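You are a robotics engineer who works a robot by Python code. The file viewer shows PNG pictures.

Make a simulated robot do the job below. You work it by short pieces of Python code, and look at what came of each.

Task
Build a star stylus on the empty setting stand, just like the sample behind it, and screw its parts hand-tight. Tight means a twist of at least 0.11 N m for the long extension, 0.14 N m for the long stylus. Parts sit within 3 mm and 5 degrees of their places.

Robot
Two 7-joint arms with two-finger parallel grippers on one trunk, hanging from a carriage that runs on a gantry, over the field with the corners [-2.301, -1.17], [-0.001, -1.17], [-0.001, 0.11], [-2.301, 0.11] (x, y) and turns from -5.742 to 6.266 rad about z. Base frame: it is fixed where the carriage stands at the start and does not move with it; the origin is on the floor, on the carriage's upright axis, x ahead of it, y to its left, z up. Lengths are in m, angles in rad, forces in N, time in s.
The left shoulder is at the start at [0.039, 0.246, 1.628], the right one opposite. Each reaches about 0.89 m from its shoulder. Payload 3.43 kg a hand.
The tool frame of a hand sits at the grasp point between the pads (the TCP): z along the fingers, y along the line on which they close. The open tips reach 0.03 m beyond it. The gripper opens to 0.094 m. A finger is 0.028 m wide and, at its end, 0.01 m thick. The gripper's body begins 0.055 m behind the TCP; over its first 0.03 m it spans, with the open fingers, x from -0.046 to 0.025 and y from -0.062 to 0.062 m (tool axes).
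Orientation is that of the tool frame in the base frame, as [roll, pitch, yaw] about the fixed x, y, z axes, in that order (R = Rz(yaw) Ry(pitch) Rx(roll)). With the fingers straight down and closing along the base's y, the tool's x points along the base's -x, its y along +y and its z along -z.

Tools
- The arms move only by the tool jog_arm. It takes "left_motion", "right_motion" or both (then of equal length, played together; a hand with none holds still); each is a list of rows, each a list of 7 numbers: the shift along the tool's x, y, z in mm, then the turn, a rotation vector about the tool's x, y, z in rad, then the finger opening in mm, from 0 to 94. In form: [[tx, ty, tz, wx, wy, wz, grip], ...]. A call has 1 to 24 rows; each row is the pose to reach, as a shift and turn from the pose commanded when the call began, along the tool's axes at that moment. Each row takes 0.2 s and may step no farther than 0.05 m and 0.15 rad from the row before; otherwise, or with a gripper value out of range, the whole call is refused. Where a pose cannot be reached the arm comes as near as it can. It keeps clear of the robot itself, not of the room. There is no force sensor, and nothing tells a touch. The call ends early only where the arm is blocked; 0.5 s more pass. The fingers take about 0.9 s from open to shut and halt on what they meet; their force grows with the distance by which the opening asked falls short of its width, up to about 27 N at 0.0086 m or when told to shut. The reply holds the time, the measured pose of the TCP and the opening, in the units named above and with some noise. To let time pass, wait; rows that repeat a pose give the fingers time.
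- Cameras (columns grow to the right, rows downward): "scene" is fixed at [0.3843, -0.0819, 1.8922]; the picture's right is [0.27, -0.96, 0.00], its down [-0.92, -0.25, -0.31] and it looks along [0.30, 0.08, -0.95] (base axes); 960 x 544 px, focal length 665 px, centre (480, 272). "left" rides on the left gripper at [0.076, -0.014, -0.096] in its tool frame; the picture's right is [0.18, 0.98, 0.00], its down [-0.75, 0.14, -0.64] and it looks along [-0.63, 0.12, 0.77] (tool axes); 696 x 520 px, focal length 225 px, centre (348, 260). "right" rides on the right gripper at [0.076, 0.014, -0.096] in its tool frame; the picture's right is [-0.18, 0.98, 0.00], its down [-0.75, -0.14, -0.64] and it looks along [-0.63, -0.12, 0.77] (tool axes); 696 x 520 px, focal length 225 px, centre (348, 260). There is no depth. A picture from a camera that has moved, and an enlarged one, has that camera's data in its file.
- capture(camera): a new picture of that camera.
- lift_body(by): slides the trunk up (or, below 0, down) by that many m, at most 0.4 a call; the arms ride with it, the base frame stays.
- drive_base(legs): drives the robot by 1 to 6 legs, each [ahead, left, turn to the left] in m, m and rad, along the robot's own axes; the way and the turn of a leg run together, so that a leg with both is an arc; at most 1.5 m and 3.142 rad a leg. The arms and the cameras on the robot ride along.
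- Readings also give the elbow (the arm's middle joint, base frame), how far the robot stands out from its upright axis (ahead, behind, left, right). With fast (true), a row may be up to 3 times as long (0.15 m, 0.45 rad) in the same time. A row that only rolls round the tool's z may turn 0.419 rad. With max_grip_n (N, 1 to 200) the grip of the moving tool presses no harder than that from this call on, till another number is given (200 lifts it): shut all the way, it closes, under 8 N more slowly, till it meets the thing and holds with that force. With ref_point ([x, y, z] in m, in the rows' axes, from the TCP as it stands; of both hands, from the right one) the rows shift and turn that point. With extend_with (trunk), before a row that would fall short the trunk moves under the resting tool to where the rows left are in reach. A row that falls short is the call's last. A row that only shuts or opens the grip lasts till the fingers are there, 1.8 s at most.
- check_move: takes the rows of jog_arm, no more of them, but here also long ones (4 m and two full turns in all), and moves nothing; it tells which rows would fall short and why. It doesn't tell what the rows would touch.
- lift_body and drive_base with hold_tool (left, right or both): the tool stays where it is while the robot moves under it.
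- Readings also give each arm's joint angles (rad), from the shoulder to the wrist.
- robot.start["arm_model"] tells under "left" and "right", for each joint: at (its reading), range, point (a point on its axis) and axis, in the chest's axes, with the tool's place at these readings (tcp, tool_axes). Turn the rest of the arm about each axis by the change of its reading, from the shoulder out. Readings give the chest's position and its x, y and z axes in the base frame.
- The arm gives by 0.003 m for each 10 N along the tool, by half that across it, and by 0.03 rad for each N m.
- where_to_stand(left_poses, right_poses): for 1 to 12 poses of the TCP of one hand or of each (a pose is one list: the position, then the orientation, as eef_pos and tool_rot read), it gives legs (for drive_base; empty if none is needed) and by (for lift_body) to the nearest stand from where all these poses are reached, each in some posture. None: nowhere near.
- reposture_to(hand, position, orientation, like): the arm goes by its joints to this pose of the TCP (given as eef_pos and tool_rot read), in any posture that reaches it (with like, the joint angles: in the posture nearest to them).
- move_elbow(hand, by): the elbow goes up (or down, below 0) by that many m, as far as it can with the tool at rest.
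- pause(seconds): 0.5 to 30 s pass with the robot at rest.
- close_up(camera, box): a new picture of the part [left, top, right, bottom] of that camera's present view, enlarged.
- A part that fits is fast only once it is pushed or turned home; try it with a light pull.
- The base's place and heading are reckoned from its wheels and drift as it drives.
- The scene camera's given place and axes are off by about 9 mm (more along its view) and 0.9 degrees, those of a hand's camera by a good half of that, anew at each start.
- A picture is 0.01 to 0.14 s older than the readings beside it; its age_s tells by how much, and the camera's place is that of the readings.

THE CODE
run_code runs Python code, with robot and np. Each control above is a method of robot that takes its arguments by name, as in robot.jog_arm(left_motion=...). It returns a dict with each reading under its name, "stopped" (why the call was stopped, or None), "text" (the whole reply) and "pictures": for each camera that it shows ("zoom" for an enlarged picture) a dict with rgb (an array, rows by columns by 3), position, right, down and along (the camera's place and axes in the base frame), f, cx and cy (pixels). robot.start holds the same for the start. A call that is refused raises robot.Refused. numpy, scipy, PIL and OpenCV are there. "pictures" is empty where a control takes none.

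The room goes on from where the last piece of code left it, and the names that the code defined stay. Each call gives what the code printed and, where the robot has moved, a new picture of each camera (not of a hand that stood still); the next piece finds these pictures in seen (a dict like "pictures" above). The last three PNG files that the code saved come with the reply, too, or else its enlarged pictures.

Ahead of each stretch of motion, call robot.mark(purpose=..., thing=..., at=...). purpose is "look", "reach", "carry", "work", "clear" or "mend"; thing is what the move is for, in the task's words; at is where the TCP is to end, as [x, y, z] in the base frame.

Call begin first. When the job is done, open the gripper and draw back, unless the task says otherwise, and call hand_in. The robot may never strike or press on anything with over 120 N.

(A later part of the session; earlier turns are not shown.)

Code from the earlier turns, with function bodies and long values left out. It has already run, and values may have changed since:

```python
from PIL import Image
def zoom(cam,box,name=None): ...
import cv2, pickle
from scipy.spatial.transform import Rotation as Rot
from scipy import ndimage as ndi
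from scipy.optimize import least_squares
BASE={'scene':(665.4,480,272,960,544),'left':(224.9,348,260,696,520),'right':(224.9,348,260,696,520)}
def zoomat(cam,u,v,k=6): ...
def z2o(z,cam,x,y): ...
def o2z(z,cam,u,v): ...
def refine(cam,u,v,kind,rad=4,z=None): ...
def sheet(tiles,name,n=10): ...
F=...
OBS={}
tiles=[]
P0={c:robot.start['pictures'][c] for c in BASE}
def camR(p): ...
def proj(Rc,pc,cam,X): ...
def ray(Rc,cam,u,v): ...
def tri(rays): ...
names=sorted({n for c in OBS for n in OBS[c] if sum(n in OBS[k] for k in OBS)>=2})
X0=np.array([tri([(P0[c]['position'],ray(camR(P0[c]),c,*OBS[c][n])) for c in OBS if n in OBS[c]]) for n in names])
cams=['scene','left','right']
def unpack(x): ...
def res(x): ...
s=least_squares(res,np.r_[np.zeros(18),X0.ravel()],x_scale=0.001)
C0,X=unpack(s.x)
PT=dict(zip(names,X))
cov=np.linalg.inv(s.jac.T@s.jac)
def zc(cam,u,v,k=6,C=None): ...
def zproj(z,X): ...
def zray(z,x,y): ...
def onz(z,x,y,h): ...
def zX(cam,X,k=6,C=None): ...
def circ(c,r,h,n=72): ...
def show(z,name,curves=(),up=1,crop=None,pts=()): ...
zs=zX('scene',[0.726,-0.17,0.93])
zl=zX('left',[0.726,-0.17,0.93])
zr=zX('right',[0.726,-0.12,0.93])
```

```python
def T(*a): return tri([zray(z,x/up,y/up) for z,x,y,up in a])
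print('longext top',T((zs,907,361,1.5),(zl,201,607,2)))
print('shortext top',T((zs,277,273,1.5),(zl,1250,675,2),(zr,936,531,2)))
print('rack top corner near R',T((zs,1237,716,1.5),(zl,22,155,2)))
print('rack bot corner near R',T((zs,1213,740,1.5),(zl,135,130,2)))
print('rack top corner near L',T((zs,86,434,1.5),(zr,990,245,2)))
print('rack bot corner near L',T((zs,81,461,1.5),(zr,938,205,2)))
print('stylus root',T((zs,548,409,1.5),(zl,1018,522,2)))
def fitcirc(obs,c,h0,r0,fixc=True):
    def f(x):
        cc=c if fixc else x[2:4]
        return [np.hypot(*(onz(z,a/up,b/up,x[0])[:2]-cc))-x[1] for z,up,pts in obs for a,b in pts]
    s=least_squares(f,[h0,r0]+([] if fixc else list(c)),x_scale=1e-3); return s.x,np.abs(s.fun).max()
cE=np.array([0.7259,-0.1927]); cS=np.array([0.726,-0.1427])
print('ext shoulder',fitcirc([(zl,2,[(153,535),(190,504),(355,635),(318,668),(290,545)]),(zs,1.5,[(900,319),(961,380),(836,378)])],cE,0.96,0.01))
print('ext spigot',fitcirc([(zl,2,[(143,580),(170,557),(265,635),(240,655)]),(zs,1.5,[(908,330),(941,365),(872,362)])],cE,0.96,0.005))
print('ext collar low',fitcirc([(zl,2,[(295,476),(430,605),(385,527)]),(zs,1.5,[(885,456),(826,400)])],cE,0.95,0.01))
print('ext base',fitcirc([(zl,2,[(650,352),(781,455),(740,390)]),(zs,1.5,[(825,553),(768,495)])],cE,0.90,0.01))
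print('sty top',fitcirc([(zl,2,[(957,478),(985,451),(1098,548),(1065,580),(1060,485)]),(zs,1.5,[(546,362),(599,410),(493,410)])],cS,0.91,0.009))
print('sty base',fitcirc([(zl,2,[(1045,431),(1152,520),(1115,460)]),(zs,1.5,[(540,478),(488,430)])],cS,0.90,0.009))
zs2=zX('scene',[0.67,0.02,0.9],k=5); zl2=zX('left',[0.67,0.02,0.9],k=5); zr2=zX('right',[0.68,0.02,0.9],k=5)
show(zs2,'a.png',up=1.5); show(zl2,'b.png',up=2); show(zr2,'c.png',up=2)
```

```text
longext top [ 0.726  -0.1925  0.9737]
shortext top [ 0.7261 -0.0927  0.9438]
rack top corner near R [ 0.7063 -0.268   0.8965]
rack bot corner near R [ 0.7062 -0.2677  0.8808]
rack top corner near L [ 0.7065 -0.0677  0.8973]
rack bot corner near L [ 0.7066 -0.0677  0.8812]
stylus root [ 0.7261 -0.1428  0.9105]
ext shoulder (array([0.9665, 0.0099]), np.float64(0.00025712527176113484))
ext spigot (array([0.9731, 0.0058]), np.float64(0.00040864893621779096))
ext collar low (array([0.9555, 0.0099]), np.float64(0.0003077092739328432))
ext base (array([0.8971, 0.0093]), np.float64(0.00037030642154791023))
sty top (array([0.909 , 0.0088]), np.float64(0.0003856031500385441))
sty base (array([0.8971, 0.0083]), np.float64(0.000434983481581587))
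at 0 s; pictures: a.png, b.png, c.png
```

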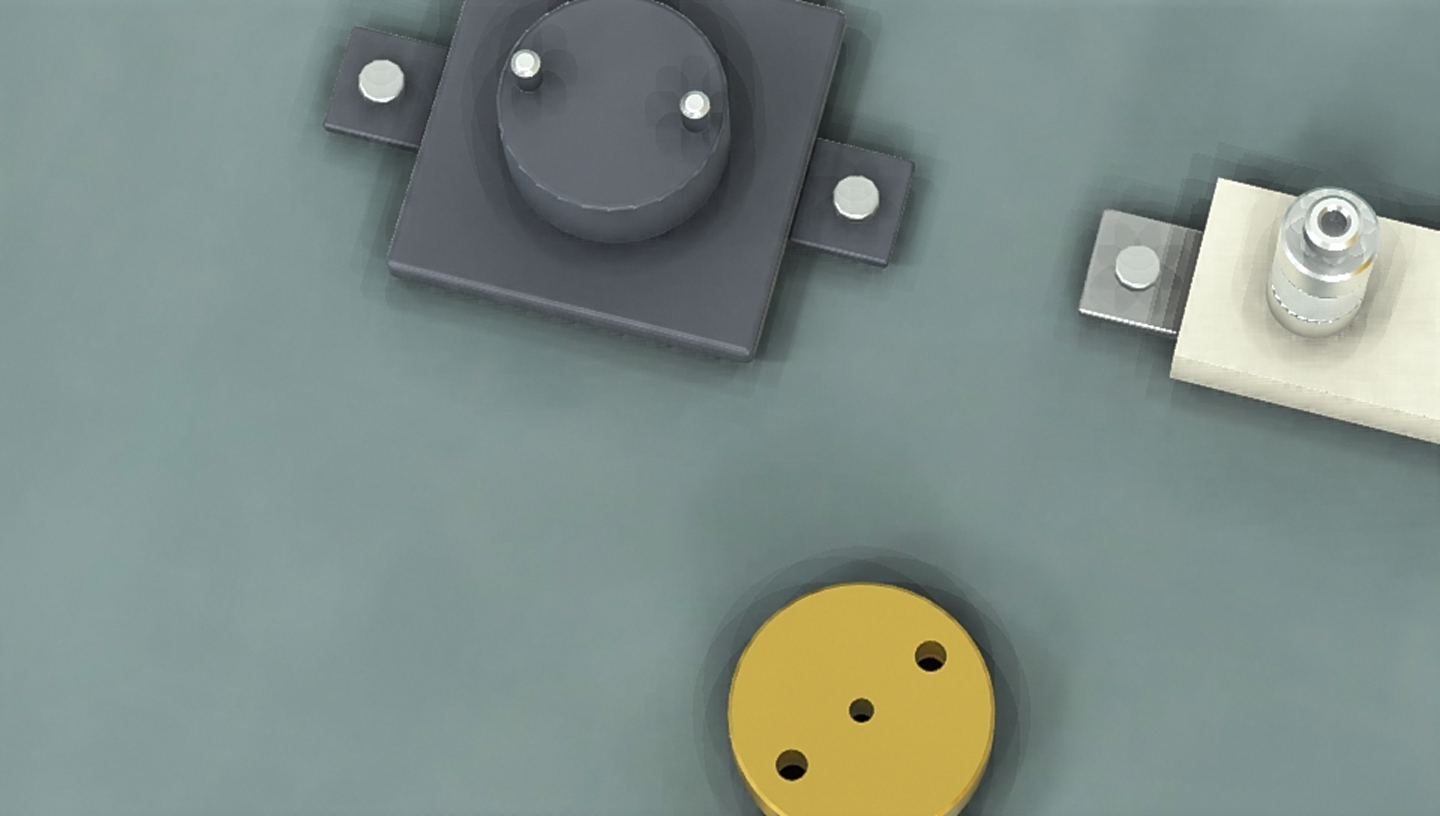

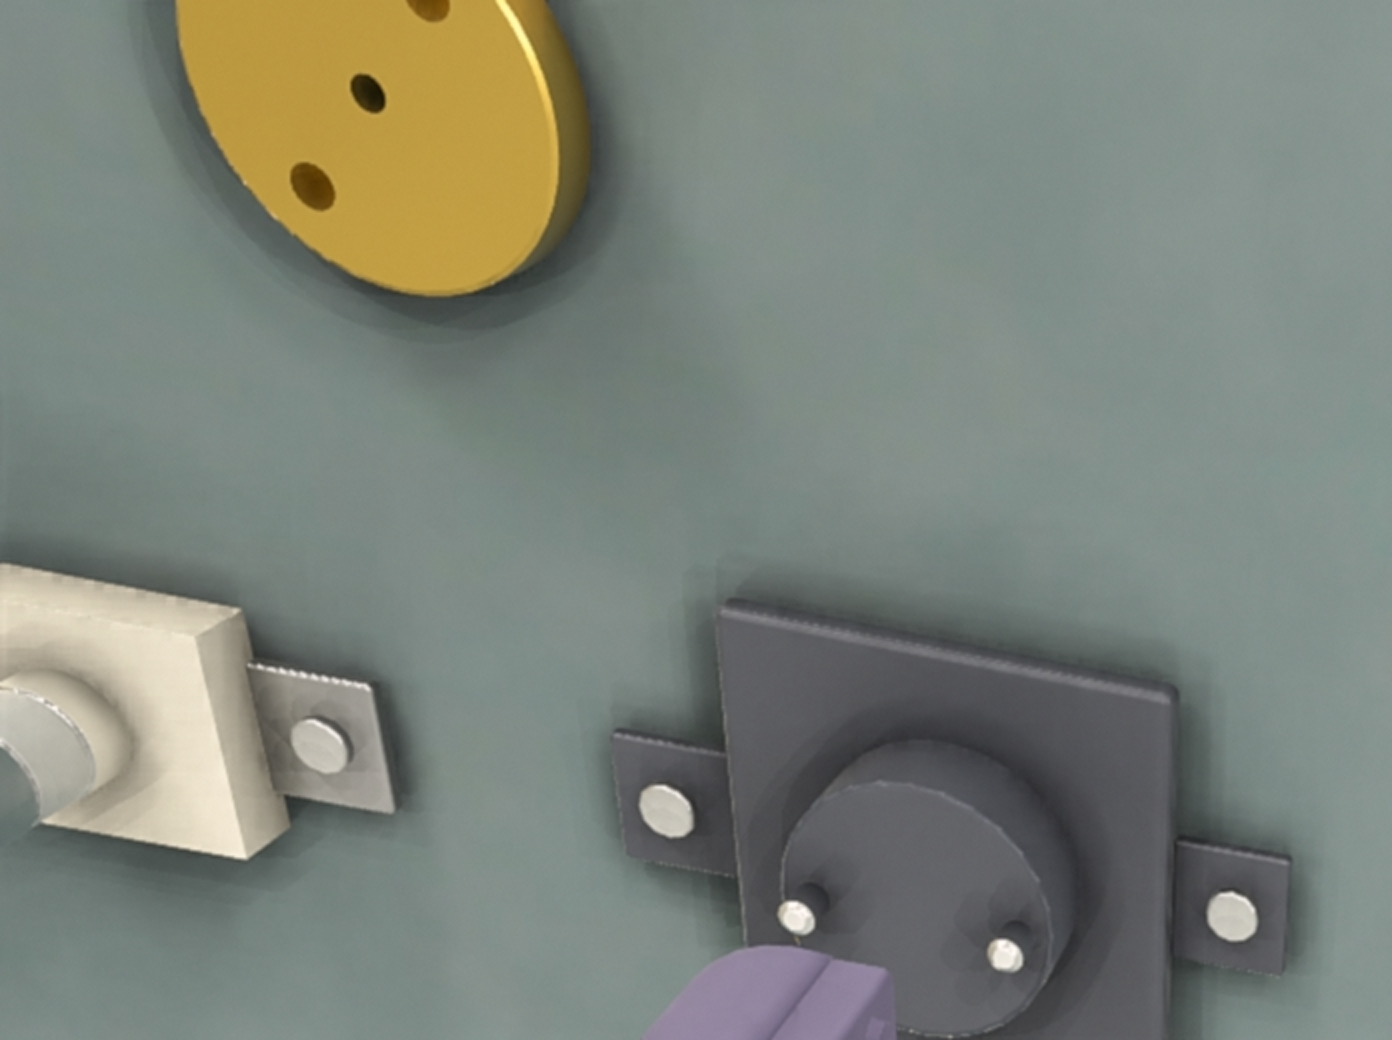

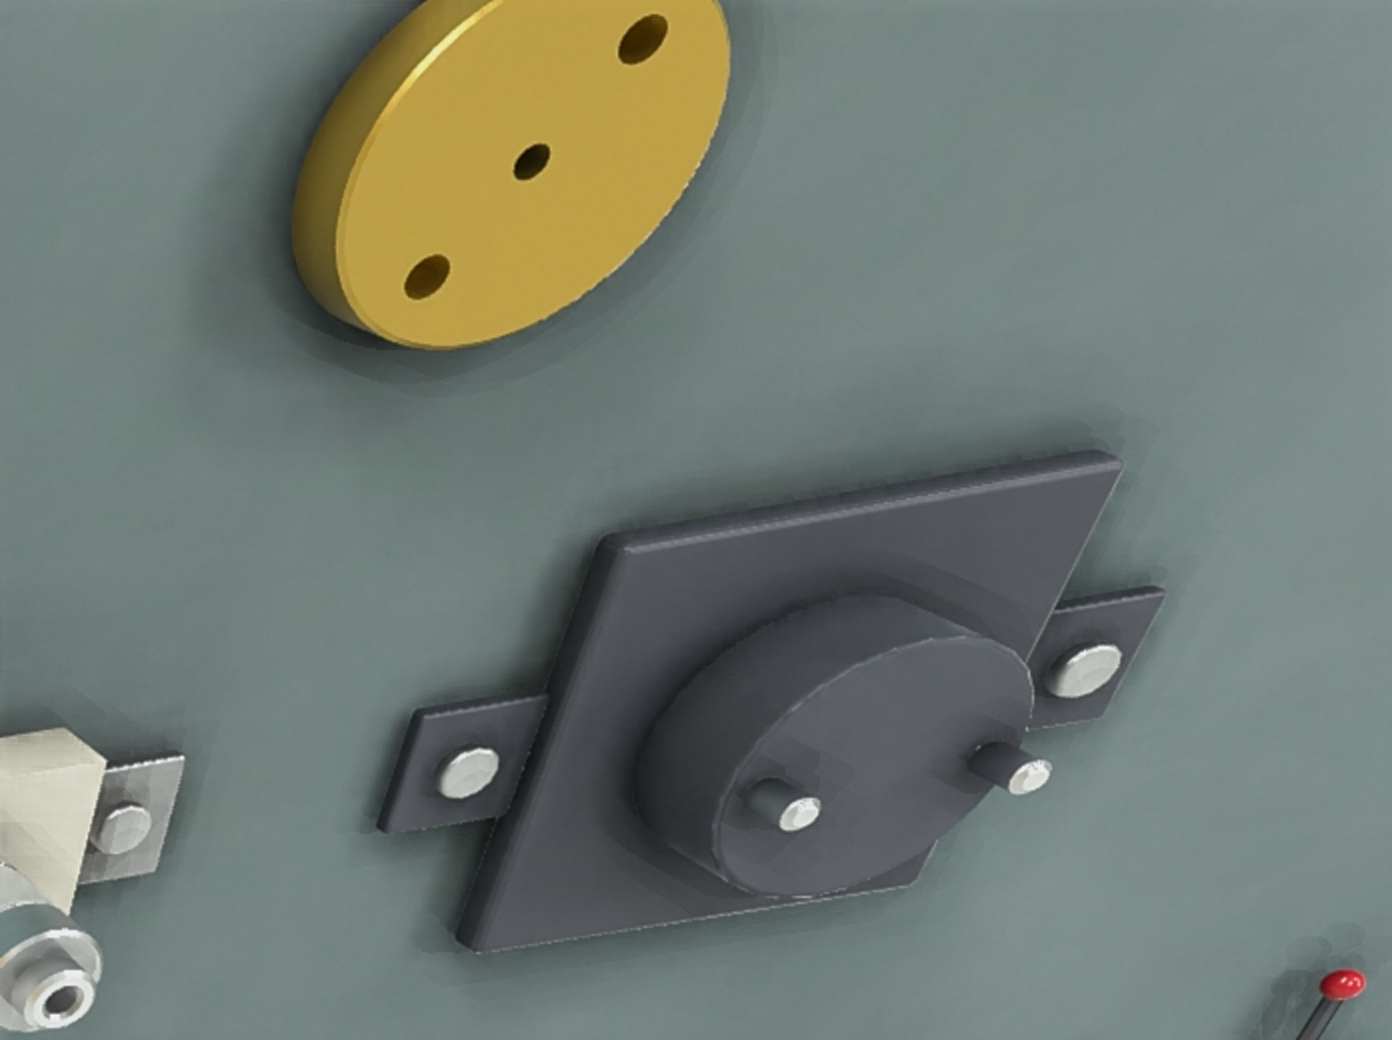

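```python
cT=(PT['pinL']+PT['pinR'])[:2]/2; cD=PT['dC'][:2]
print('stand top',fitcirc([(zs2,1.5,[(615,210),(498,105),(729,110)]),(zl2,2,[(900,783),(1052,940),(782,880),(950,1035)]),(zr2,2,[(930,638),(1033,700),(717,830),(800,896)])],cT,0.91,0.025))
print('disc top',fitcirc([(zs2,1.5,[(862,583),(729,710),(995,712)]),(zl2,2,[(440,295),(559,165),(178,30)]),(zr2,2,[(440,348),(337,240),(731,50)])],cD,0.895,0.03))
print('disc bot',fitcirc([(zl2,2,[(591,140),(570,50)]),(zr2,2,[(293,220),(330,110)])],cD,0.885,0.03))
print('hole A',fitcirc([(zs2,1.5,[(915,656),(946,656),(930,641),(930,671)]),(zr2,2,[(405,285),(449,268),(436,255),(418,299)])],PT['dA'][:2],0.895,0.003))
print('hole C',fitcirc([(zs2,1.5,[(849,710),(874,710),(861,698),(861,722)]),(zr2,2,[(514,168),(550,155)])],PT['dC'][:2],0.895,0.003))
print('pin',fitcirc([(zs2,1.5,[(680,105),(710,105),(695,91)]),(zr2,2,[(779,820),(820,806),(795,830),(803,797)])],PT['pinR'][:2],0.92,0.003))
cStar=np.mean([PT[k] for k in('starF','starL','starR','starN')],0); print(cStar)
zs3=zX('scene',cStar); zl3=zX('left',cStar); zr3=zX('right',cStar)
a,oa=show(zs3,None,up=3,crop=(cStar,200,200)); b,ob=show(zl3,None,up=3,crop=(cStar,200,200)); c,oc=show(zr3,None,up=3,crop=(cStar,200,200))
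Image.fromarray(np.hstack([a,b,c])).save('a.png'); print(oa,ob,oc)
cM=np.array([0.9462,0.0567,0.99])
zs4=zX('scene',cM); zr4=zX('right',cM)
show(zs4,'b.png',up=2.4,crop=(cM,500,544)); show(zr4,'c.png',up=2)
```

```text
stand top (array([0.911 , 0.0237]), np.float64(0.0005343506350501057))
disc top (array([0.8946, 0.0269]), np.float64(0.00011461309240545434))
disc bot (array([0.8829, 0.0272]), np.float64(1.8792322842010184e-05))
hole A (array([0.8953, 0.0031]), np.float64(9.121990443167758e-05))
hole C (array([0.8954, 0.0025]), np.float64(0.00011403842305122026))
pin (array([0.921 , 0.0031]), np.float64(0.00013194904494377973))
[0.852  0.1917 0.8879]
[379 172] [246 163] [248 164]
at 0 s; pictures: a.png, b.png, c.png
```

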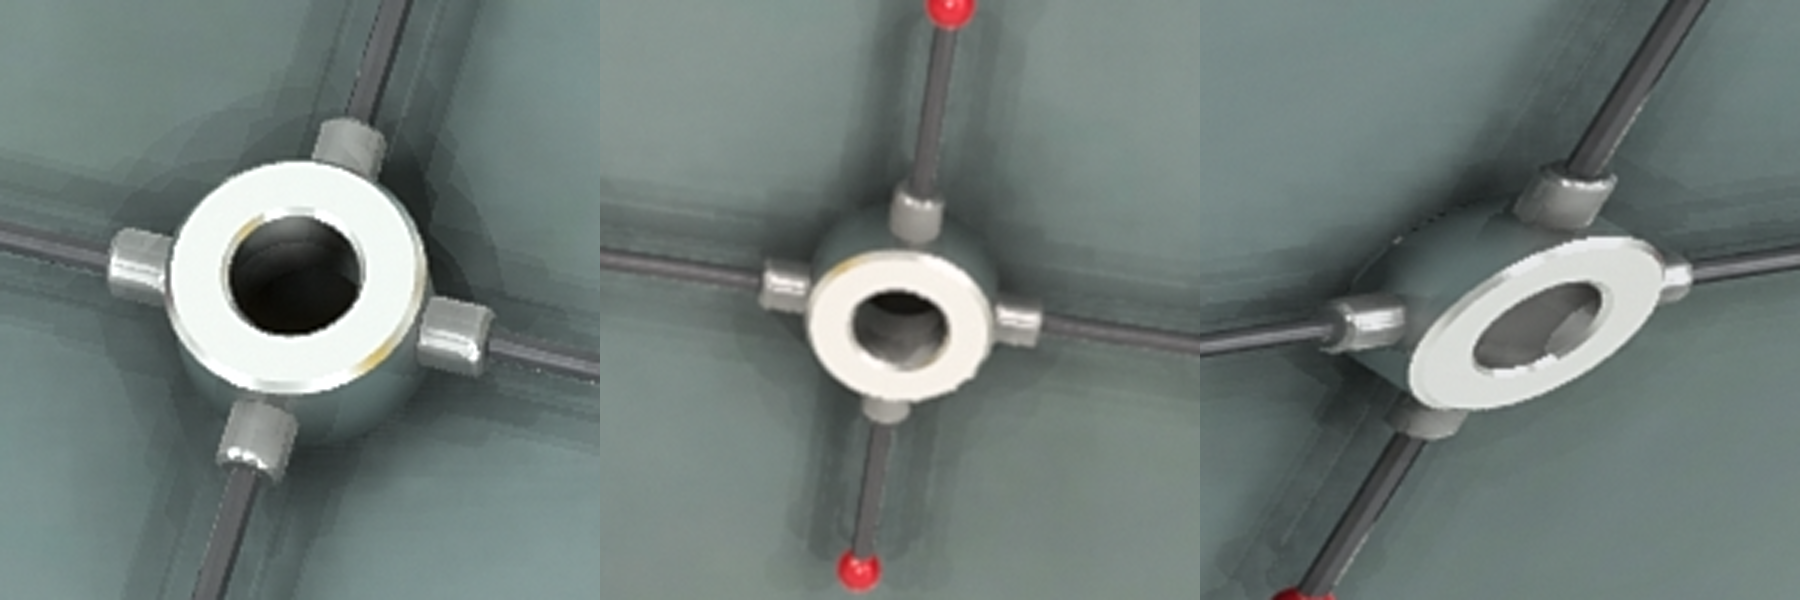

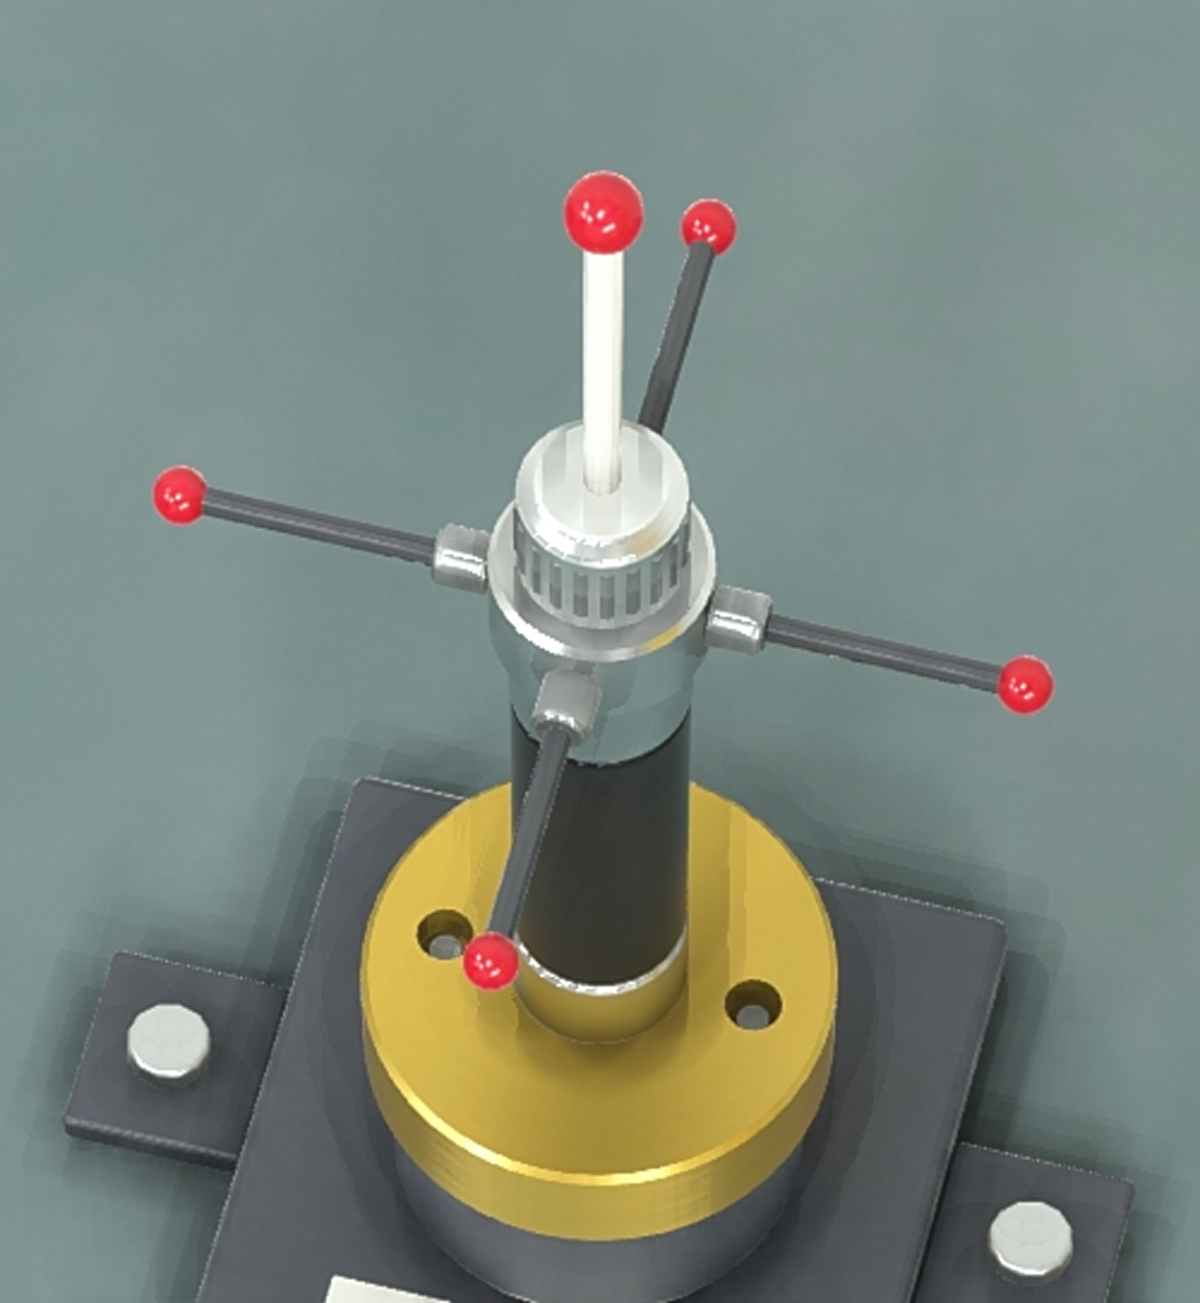

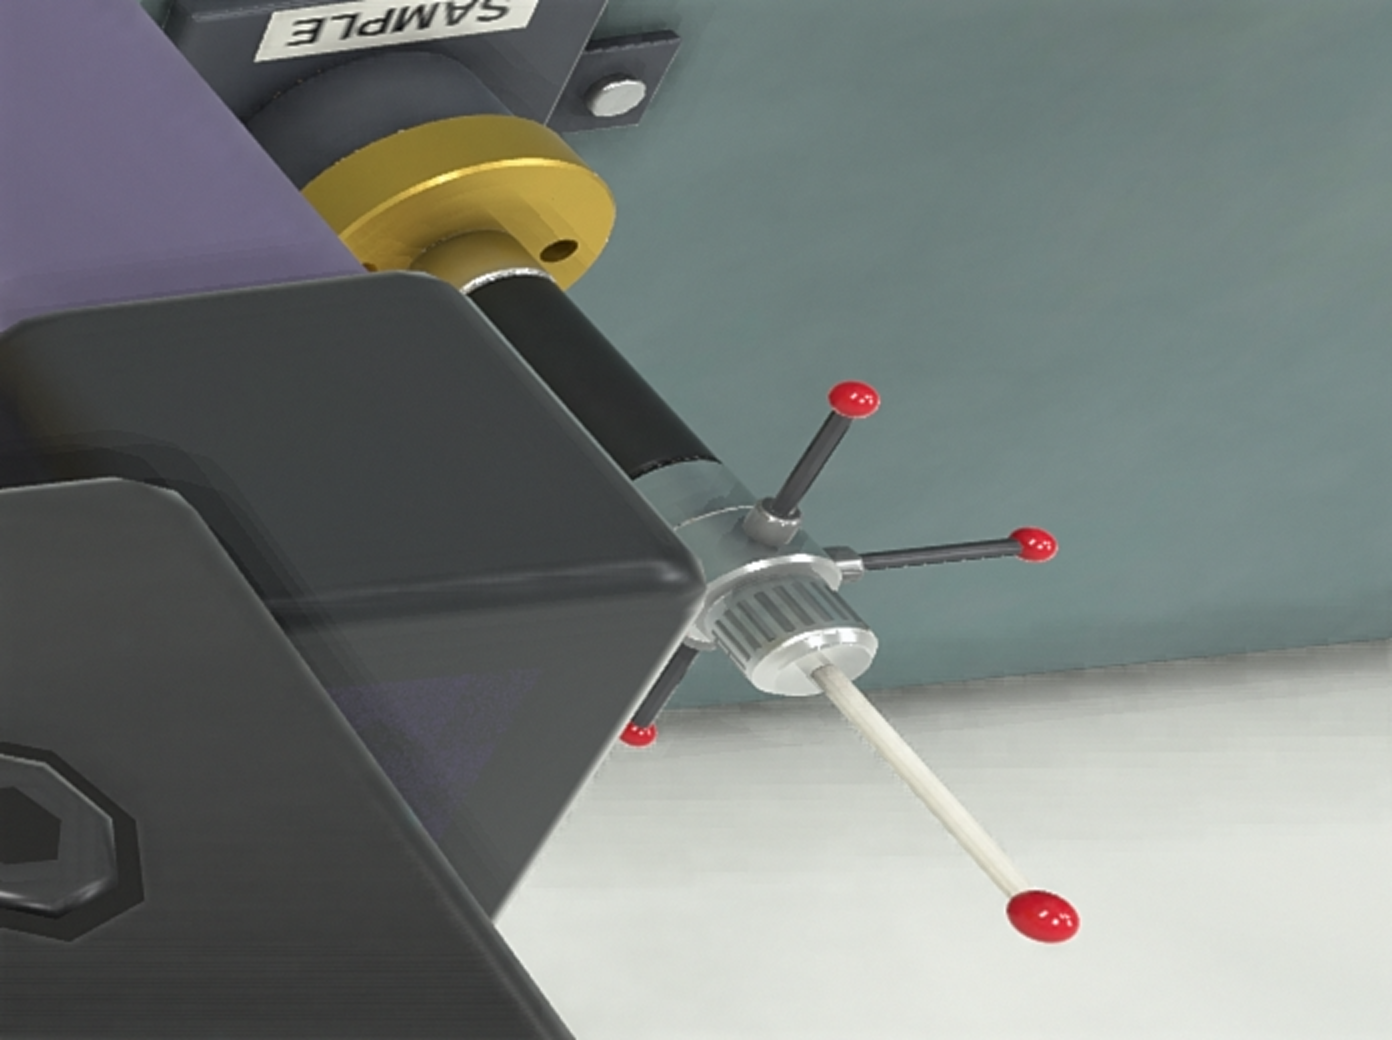

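```python
def sh(pts,o,dx): return [((a-dx)/3+o[0],b/3+o[1]) for a,b in pts]
print('hub top',fitcirc([(zs3,1,sh([(297,160),(167,275),(428,278),(300,394)],oa,0)),(zl3,1,sh([(900,250),(807,320),(993,328),(903,403)],ob,600)),(zr3,1,sh([(1409,375),(1663,268),(1455,409),(1615,237)],oc,1200))],cStar[:2],0.894,0.012))
print('hub bore',fitcirc([(zs3,1,sh([(297,215),(229,275),(361,275),(295,335)],oa,0)),(zl3,1,sh([(900,290),(853,326),(947,330)],ob,600)),(zr3,1,sh([(1473,355),(1602,298)],oc,1200))],cStar[:2],0.894,0.006))
print('collar',[onz(zs3,*p,0.888)-cStar for p in sh([(110,232),(108,293),(493,308),(484,376)],oa,0)])
z1=zoom('right',[170,190,330,350],'a.png'); z2=zoom('right',[400,170,580,330],'b.png'); z3=zoom('scene',[660,290,780,390],'c.png')
print(robot.start['pictures']['scene'].keys())
```

```text
hub top (array([0.8928, 0.012 ]), np.float64(0.0005621031728938776))
hub bore (array([0.893, 0.006]), np.float64(0.00021644721292086826))
collar [array([0.0025, 0.0191, 0.0001]), array([-0.0036,  0.0174,  0.0001]), array([ 0.0038, -0.0173,  0.0001]), array([-0.0031, -0.0185,  0.0001])]
dict_keys(['position', 'right', 'down', 'along', 'f', 'cx', 'cy', 'age_s', 'rgb'])
at 0 s; pictures: a.png, b.png, c.png
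```

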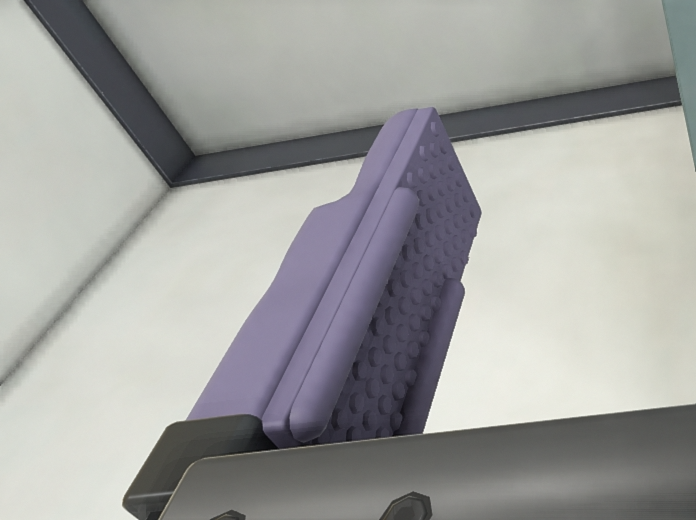

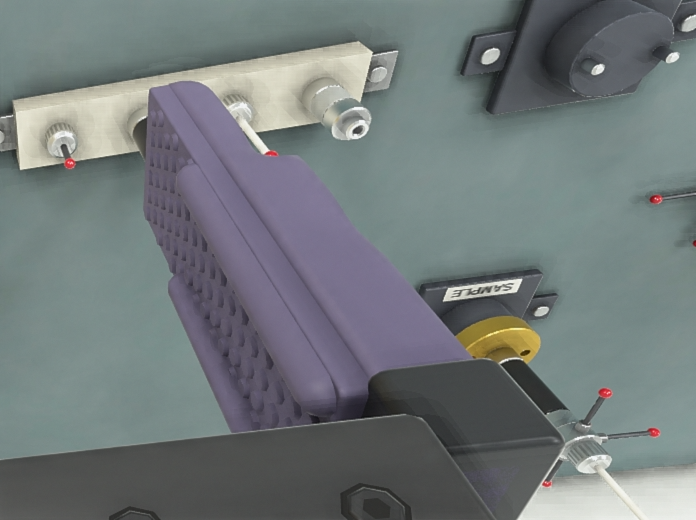

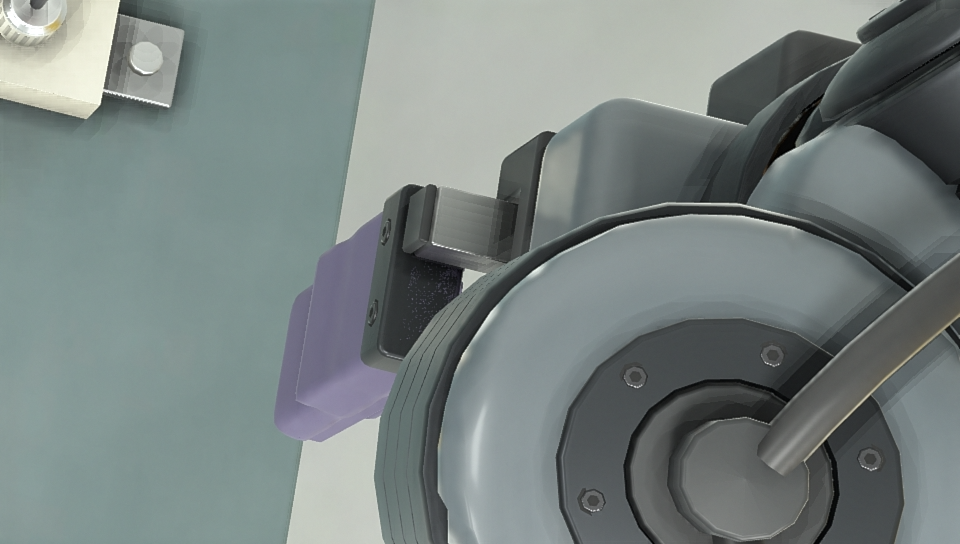

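```python
AM=robot.start['arm_model']
def fk(hand,q,full=False):
    m=AM[hand]; R=np.eye(3); t=np.zeros(3); pts=[]
    for i in range(7):
        p=np.array(m['point'][i]); a=np.array(m['axis'][i]); a=a/np.linalg.norm(a)
        pts.append(R@p+t)
        Ri=Rot.from_rotvec(a*(q[i]-m['at'][i])).as_matrix()
        t=R@(p-Ri@p)+t; R=R@Ri
    out=(R@np.array(m['tcp'])+t, R@np.array(m['tool_axes']).T)
    return out+(np.array(pts),) if full else out
def Rdown(yaw):  # yaw 0: tool x along base -x
    return Rot.from_euler('z',yaw).as_matrix()@np.diag([-1.,1,-1])
def ik(hand,chest,head,p,R,q0):
    Rc=Rot.from_euler('z',head).as_matrix(); pl=Rc.T@(np.array(p)-chest); Rl=Rc.T@R
    rg=np.array(AM[hand]['range']); mid=rg.mean(1); half=(rg[:,1]-rg[:,0])/2
    def f(q):
        a,b=fk(hand,q); w=((q-mid)/half)**3; w[6]=0
        return np.r_[(a-pl)*1000,Rot.from_matrix(b@Rl.T).as_rotvec()*300,0.3*w]
    s=least_squares(f,np.clip(q0,rg[:,0]+1e-3,rg[:,1]-1e-3),bounds=(rg[:,0],rg[:,1]))
    return s.x,np.linalg.norm(s.fun[:6])
tg={'disc':[0.618,-0.024,0.913],'standlo':[0.7266,0.057,0.943],'standhi':[0.7266,0.057,1.07],'ext':[0.726,-0.1927,0.955],'exthi':[0.726,-0.1927,1.02],'star':[0.852,0.192,0.913],'sty':[0.726,-0.1427,0.93]}
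for head in (-0.8,-1.0):
  for cz in (1.30,1.36,1.42):
    print('head',head,'z',cz)
    for n,p in tg.items():
        q,e=ik('left',np.array([0,0,cz]),head,p,Rdown(0),np.array(AM['left']['at']))
        el=Rot.from_euler('z',head).apply(fk('left',q,True)[2][3])+[0,0,cz]
        print('  ',n,np.round(q,2),round(e,1),np.round(el,2))
zz={'R':C0['right'][0],'p':C0['right'][1],'f':224.9,'cx':348,'cy':260}
print([onz(zz,*a,0) for a in [(200,243),(150,180),(350,218)]])
for i in range(4):
    r=robot.capture(camera='left'); print(r.keys() if i==0 else '', r.get('left_eef_pos'), r.get('left_tool_rot'), r['pictures']['left']['position'],r['pictures']['left']['right'])
```

```text
head -0.8 z 1.3
   disc [ 0.2   0.09  0.41  1.79  0.   -2.01  0.38] 1.5 [0.3  0.1  0.98]
   standlo [ 0.39  0.3   0.55  1.5   0.07 -1.99  0.12] 0.0 [0.39 0.12 1.02]
   standhi [ 0.51  0.34  0.55  1.56 -0.   -2.01  0.16] 72.9 [0.42 0.11 1.04]
   ext [ 0.79  0.18  0.06  1.02  0.32 -1.83  0.32] 0.0 [0.43 0.   1.09]
   exthi [ 0.83  0.18  0.11  1.12  0.11 -1.97  0.49] 0.0 [ 0.44 -0.    1.1 ]
   star [ 0.84  0.65  0.53  0.53  0.64 -1.53 -0.65] 0.0 [0.51 0.14 1.15]
   sty [ 0.66  0.2   0.17  1.15  0.2  -1.83  0.35] 0.0 [0.42 0.03 1.06]
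head -0.8 z 1.36
   disc [ 0.14  0.14  0.29  1.67  0.32 -1.86  0.19] 0.0 [0.3  0.13 1.03]
   standlo [ 0.35  0.27  0.55  1.4   0.12 -1.84  0.08] 0.0 [0.38 0.12 1.07]
   standhi [ 0.45  0.31  0.57  1.55 -0.   -2.01  0.16] 37.0 [0.4  0.11 1.09]
   ext [ 0.85  0.12  0.06  0.75  0.77 -1.62 -0.1 ] 0.0 [ 0.43 -0.02  1.16]
   exthi [ 0.79  0.18  0.08  1.03  0.26 -1.84  0.37] 0.0 [0.43 0.   1.15]
   star [ 0.77  0.7   0.58  0.4   0.   -1.39 -0.08] 0.0 [0.5  0.17 1.2 ]
   sty [ 0.71  0.17  0.11  0.91  0.7  -1.65 -0.09] 0.0 [0.41 0.01 1.13]
head -0.8 z 1.42
   disc [ 0.15  0.11  0.28  1.51  0.49 -1.7   0.02] 0.0 [0.29 0.12 1.09]
   standlo [ 0.37  0.26  0.47  1.22  0.52 -1.68 -0.25] 0.0 [0.38 0.11 1.13]
   standhi [ 0.4   0.3   0.55  1.51  0.06 -2.    0.12] 0.0 [0.39 0.12 1.14]
   ext [ 0.86  0.26  0.09  0.55 -0.62 -1.4   1.16] 0.0 [0.46 0.01 1.23]
   exthi [ 0.85  0.13  0.05  0.77  0.77 -1.64 -0.09] 0.0 [ 0.43 -0.02  1.22]
   star [ 0.81  0.71  0.56  0.18  0.   -1.17 -0.08] 17.3 [0.51 0.17 1.27]
   sty [ 0.75  0.33  0.13  0.63 -0.78 -1.37  1.25] 0.0 [0.45 0.05 1.21]
head -1.0 z 1.3
   disc [ 0.08  0.07  0.69  1.92  0.   -2.01  0.31] 8.1 [0.29 0.08 0.97]
   standlo [ 0.25  0.31  0.88  1.62 -0.   -2.01  0.08] 6.2 [0.39 0.09 1.  ]
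   standhi [ 0.31  0.38  0.85  1.72 -0.   -2.01  0.08] 85.8 [0.41 0.08 1.02]
   ext [ 0.58  0.28  0.36  1.29  0.08 -1.93  0.48] 0.0 [ 0.43 -0.01  1.05]
   exthi [ 0.66  0.3   0.37  1.33 -0.   -2.01  0.53] 18.1 [ 0.44 -0.02  1.06]
   star [ 0.58  0.78  0.78  0.66  0.85 -1.61 -0.9 ] 0.0 [0.52 0.12 1.12]
   sty [ 0.47  0.29  0.45  1.37  0.08 -1.92  0.4 ] 0.0 [0.41 0.01 1.03]
head -1.0 z 1.36
   disc [ 0.    0.12  0.56  1.8   0.33 -1.89  0.12] 0.0 [0.29 0.11 1.03]
   standlo [ 0.21  0.29  0.86  1.53  0.08 -1.88  0.03] 0.0 [0.37 0.09 1.05]
   standhi [ 0.28  0.34  0.87  1.68 -0.   -2.01  0.08] 49.1 [0.4  0.08 1.07]
   ext [ 0.55  0.27  0.34  1.18  0.19 -1.79  0.39] 0.0 [ 0.42 -0.01  1.1 ]
   exthi [ 0.59  0.29  0.36  1.3   0.07 -1.94  0.48] 0.0 [ 0.43 -0.01  1.11]
   star [ 0.56  0.76  0.92  0.56  0.55 -1.44 -0.66] 0.0 [0.51 0.12 1.18]
   sty [ 0.44  0.27  0.43  1.25  0.2  -1.77  0.3 ] 0.0 [0.4  0.02 1.08]
head -1.0 z 1.42
   disc [ 0.01  0.1   0.54  1.64  0.52 -1.72 -0.05] 0.0 [0.29 0.1  1.08]
   standlo [ 0.19  0.27  0.82  1.39  0.27 -1.73 -0.11] 0.0 [0.37 0.09 1.11]
   standhi [ 0.25  0.32  0.87  1.63 -0.   -2.01  0.09] 10.8 [0.39 0.09 1.12]
   ext [ 0.63  0.23  0.29  0.92  0.74 -1.59 -0.12] 0.0 [ 0.42 -0.04  1.17]
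   exthi [ 0.55  0.27  0.35  1.19  0.16 -1.8   0.41] 0.0 [ 0.42 -0.01  1.16]
   star [ 0.58  0.88  0.87  0.18  0.   -1.19 -0.15] 2.2 [0.53 0.14 1.27]
   sty [ 0.52  0.24  0.39  1.    0.71 -1.57 -0.17] 0.0 [ 0.41 -0.01  1.15]
[array([ 1.2247, -1.5237,  0.    ]), array([ 0.7614, -1.5368,  0.    ]), array([ 1.2246, -0.435 ,  0.    ])]
dict_keys(['stopped', 'text', 'taken', 'pictures']) None None [0.5375 0.1699 1.2993] [-0.184   0.9829 -0.0012]
 None None [0.5375 0.1699 1.2993] [-0.184   0.9829 -0.0012]
 None None [0.5375 0.1699 1.2993] [-0.184   0.9829 -0.0012]
 None None [0.5375 0.1699 1.2993] [-0.184   0.9829 -0.0012]
at 0 s; pictures: none, as the robot has not moved
```

```python
za=zc('left',235,235); zb=zc('left',425,265)
show(za,'a.png',up=2); show(zb,'b.png',up=2)
print(za['cx'],za['cy'],za['f'],zb['cx'],zb['cy'])
```

```text
1026.0 410.0 1349.1 -114.0 230.0
at 0 s; pictures: a.png, b.png
```

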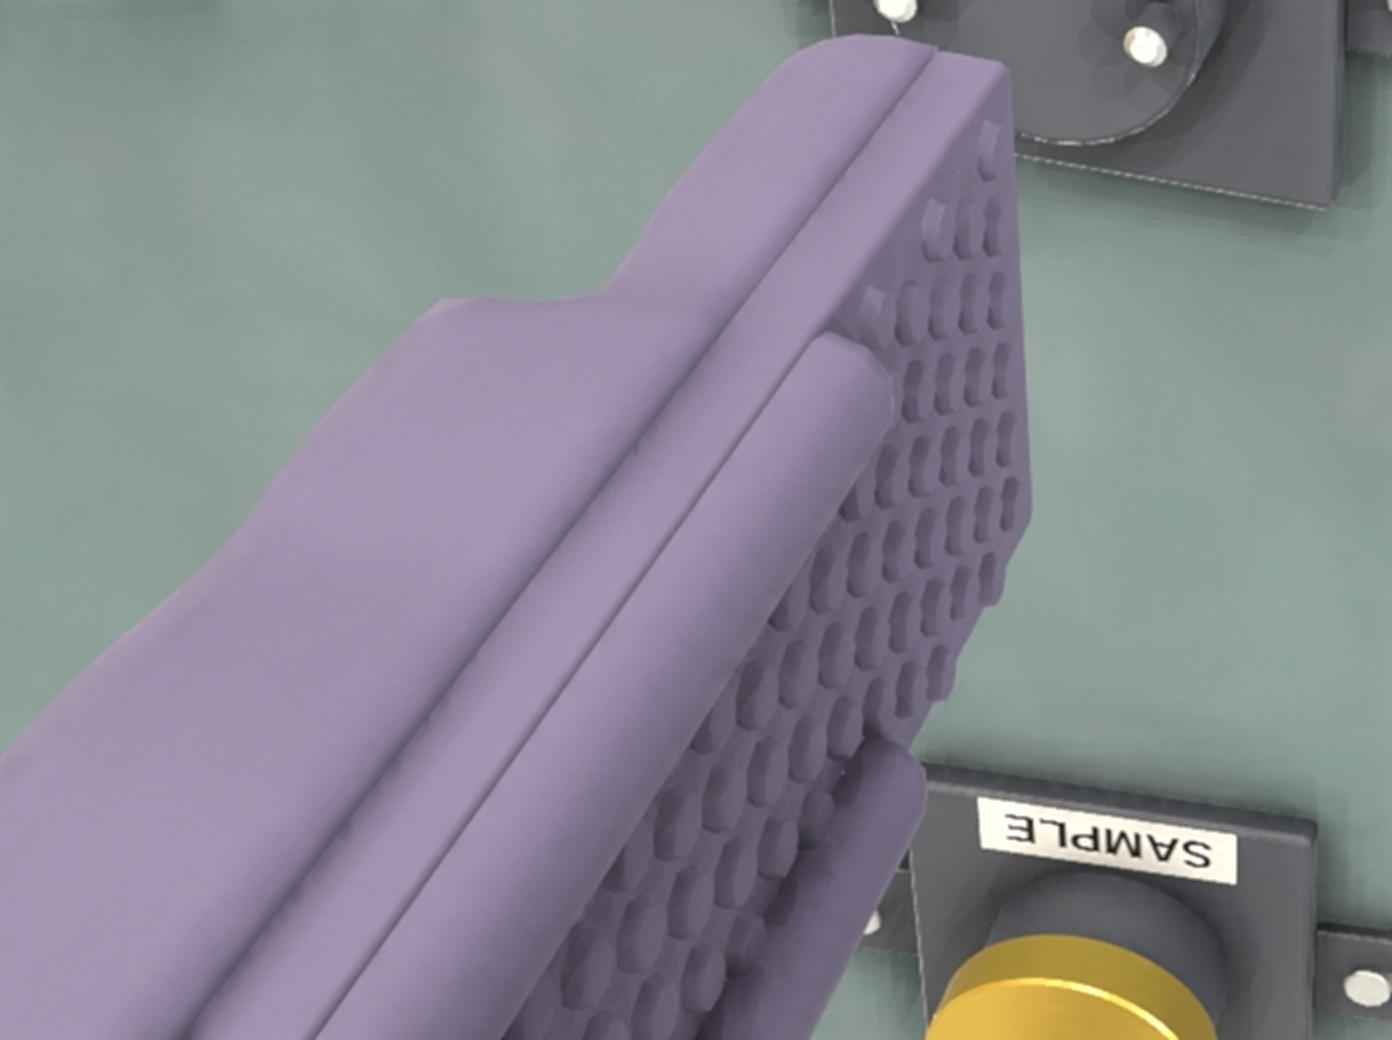

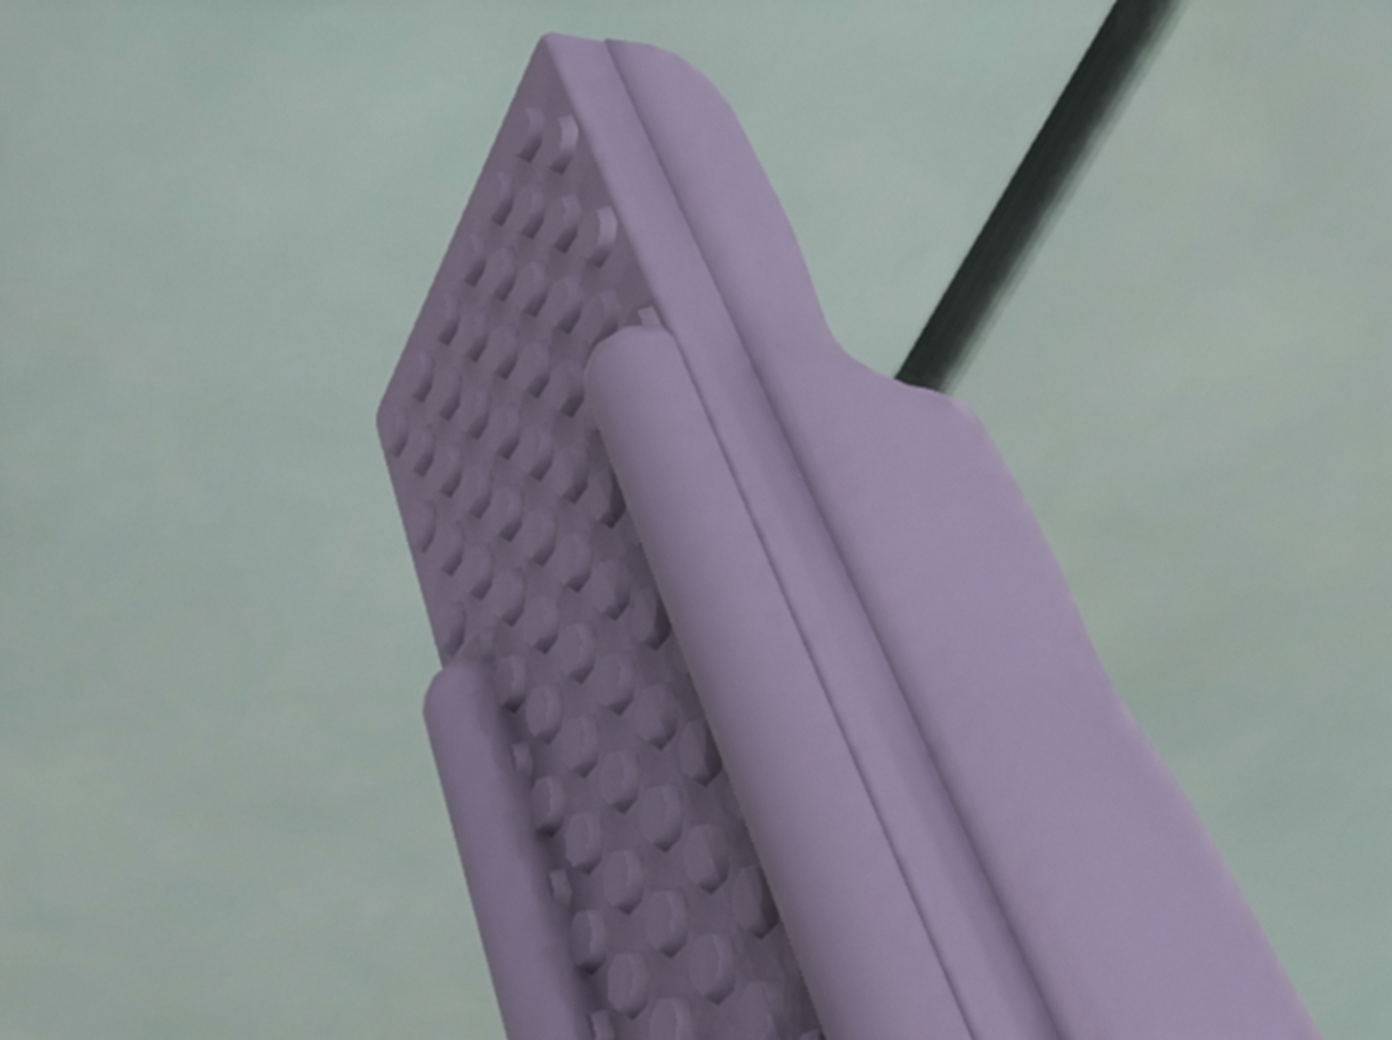

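```python
def rpy(r): return Rot.from_euler('xyz',r).as_matrix()
st=robot.start
Rt=rpy(st['left_tool_rot']); pt=np.array(st['left_eef_pos'])
Rn=Rt.T@camR(P0['left']); pn=Rt.T@(P0['left']['position']-pt)
print('nominal',pn,'\n',Rn)
Rb=Rt.T@C0['left'][0]; pb=Rt.T@(C0['left'][1]-pt); print('BA',pb)
FC=[z2o(za,'left',1008/2,62/2),z2o(za,'left',1033/2,522/2),z2o(zb,'left',545/2,32/2),z2o(zb,'left',375/2,420/2)]
def fpts(w,hy,L=0.03): return np.array([[w,-hy,L],[-w,-hy,L],[w,hy,L],[-w,hy,L]])
for hy in (0.047,0.048):
    s=least_squares(lambda x:(proj(Rb,x[:3],'left',fpts(x[3],hy))-FC).ravel(),np.r_[pb,0.014],x_scale=1e-3); print(hy,s.x,s.fun)
s=least_squares(lambda x:(proj(Rb,x[:3],'left',fpts(0.014,x[3]))-FC).ravel(),np.r_[pb,0.047],x_scale=1e-3); print(s.x,s.fun)
```

```text
nominal [ 0.0772 -0.0162 -0.0961] 
 [[ 0.1846 -0.7517 -0.6331]
 [ 0.9828  0.1426  0.1172]
 [ 0.0022 -0.6438  0.7652]]
BA [ 0.0785 -0.0109 -0.0991]
0.047 [ 0.0786 -0.0075 -0.095   0.0136] [ 0.0012  0.1921 -0.041   0.0051  0.0514 -0.2049 -0.0147 -0.0098]
0.048 [ 0.0802 -0.0077 -0.0976  0.0139] [ 0.0012  0.1921 -0.041   0.0051  0.0514 -0.2049 -0.0147 -0.0098]
[ 0.0808 -0.0077 -0.0986  0.0484] [ 0.0012  0.1921 -0.041   0.0051  0.0514 -0.2049 -0.0147 -0.0098]
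at 0 s; pictures: none, as the robot has not moved
```

```python
LOG=[]
def brief(r):
    print('stopped',r['stopped'],'t',r.get('clock'),'pos',r.get('left_eef_pos'),'rot',r.get('left_tool_rot'),'grip',r.get('left_grip_width'),'\n q',r.get('left_joint angles'),'chest',r.get('chest position'),'base',r.get('robot x, y, heading'))
    LOG.append({k:v for k,v in r.items() if k!='pictures'})
robot.mark(purpose='reach',thing='gold disc of the star stylus',at=[0.618,-0.022,0.913])
r=robot.drive_base(legs=[[0,0,-0.95]],hold_tool='left'); brief(r); print(r['text'])
```

```text
stopped None t 1.2 pos [0.6144, 0.1861, 1.2033] rot [-3.141, -0.001, 3.141] grip 0.094 
 q [0.546, -0.021, -0.052, 1.218, 0.051, -1.765, 0.063] chest [-0.0007, 0.0002, 1.6279] base [0.0032, 0.0013, -0.055]
clock: 1.2
left_eef_pos: [0.6144, 0.1861, 1.2033]
left_tool_rot: [-3.141, -0.001, 3.141]
left_grip_width: 0.094
left_joint angles: [0.546, -0.021, -0.052, 1.218, 0.051, -1.765, 0.063]
left_elbow: [0.2578, 0.2249, 1.3532]
right_eef_pos: [0.555, -0.346, 1.202]
right_tool_rot: [3.141, -0.002, 3.085]
right_grip_width: 0.0941
right_joint angles: [0.531, 0.134, -0.162, 1.234, 0.855, -1.834, -0.764]
right_elbow: [0.2198, -0.2971, 1.353]
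trunk travel left (down, up): [-0.781, 0.0]
robot x, y, heading: [0.0032, 0.0013, -0.055]
stands out: [0.65, 0.094, 0.305, 0.376]
chest position: [-0.0007, 0.0002, 1.6279]
chest axes: [[0.9984, -0.0573, 0.0], [0.0573, 0.9984, 0.0001], [0.0, -0.0001, 1.0]]
cut short: leg 1
at 1 s; pictures: scene, right
```

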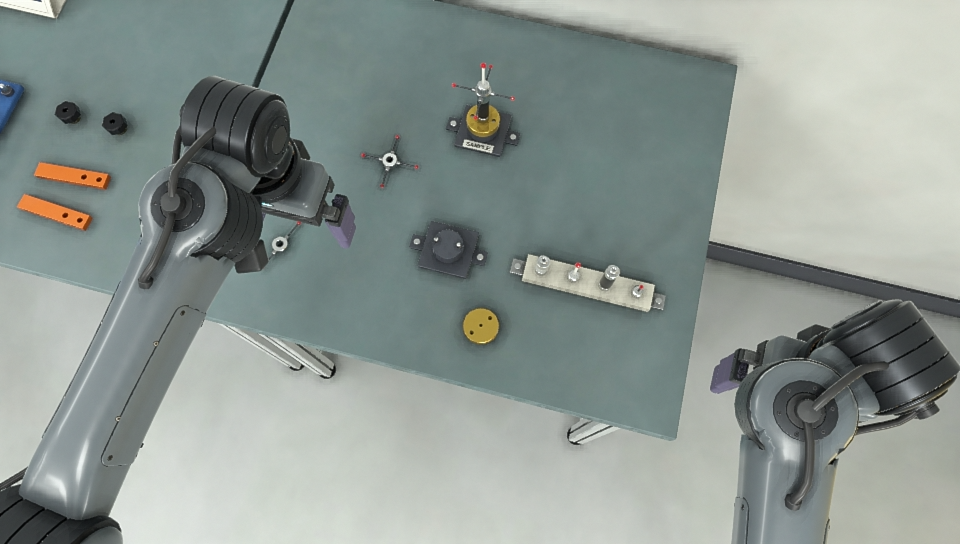

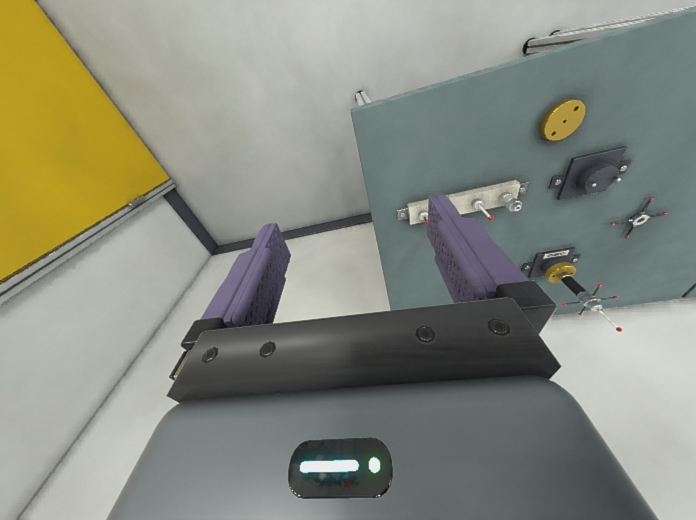

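```python
def pose(p,yaw): return list(map(float,p))+list(map(float,Rot.from_matrix(Rdown(yaw)).as_euler('xyz')))
poses=[pose([0.618,-0.024,0.913],0.9),pose([0.7266,0.057,0.943],0),pose([0.7266,0.057,1.06],0),pose([0.726,-0.1927,0.96],1.57),pose([0.852,0.192,0.913],0.78),pose([0.726,-0.1427,0.93],1.57)]
r=robot.where_to_stand(left_poses=poses); print(r)
r=robot.where_to_stand(right_poses=poses); print(r)
r=robot.where_to_stand(left_poses=[poses[4]]); print(r)
```

```text
{'stopped': None, 'text': 'legs: [[0.0, 0.0, -1.047]]\nby: -0.4', 'legs': [[0.0, 0.0, -1.047]], 'by': -0.4, 'pictures': {}}
{'stopped': None, 'text': 'legs: [[-0.0061, 0.107, 0.0], [0.0, 0.0, 1.047]]\nby: -0.4', 'legs': [[-0.0061, 0.107, 0.0], [0.0, 0.0, 1.047]], 'by': -0.4, 'pictures': {}}
{'stopped': None, 'text': 'legs: [[-0.0031, 0.0533, 0.0], [0.0, 0.0, -1.047]]\nby: -0.5', 'legs': [[-0.0031, 0.0533, 0.0], [0.0, 0.0, -1.047]], 'by': -0.5, 'pictures': {}}
at 1 s; pictures: scene
```

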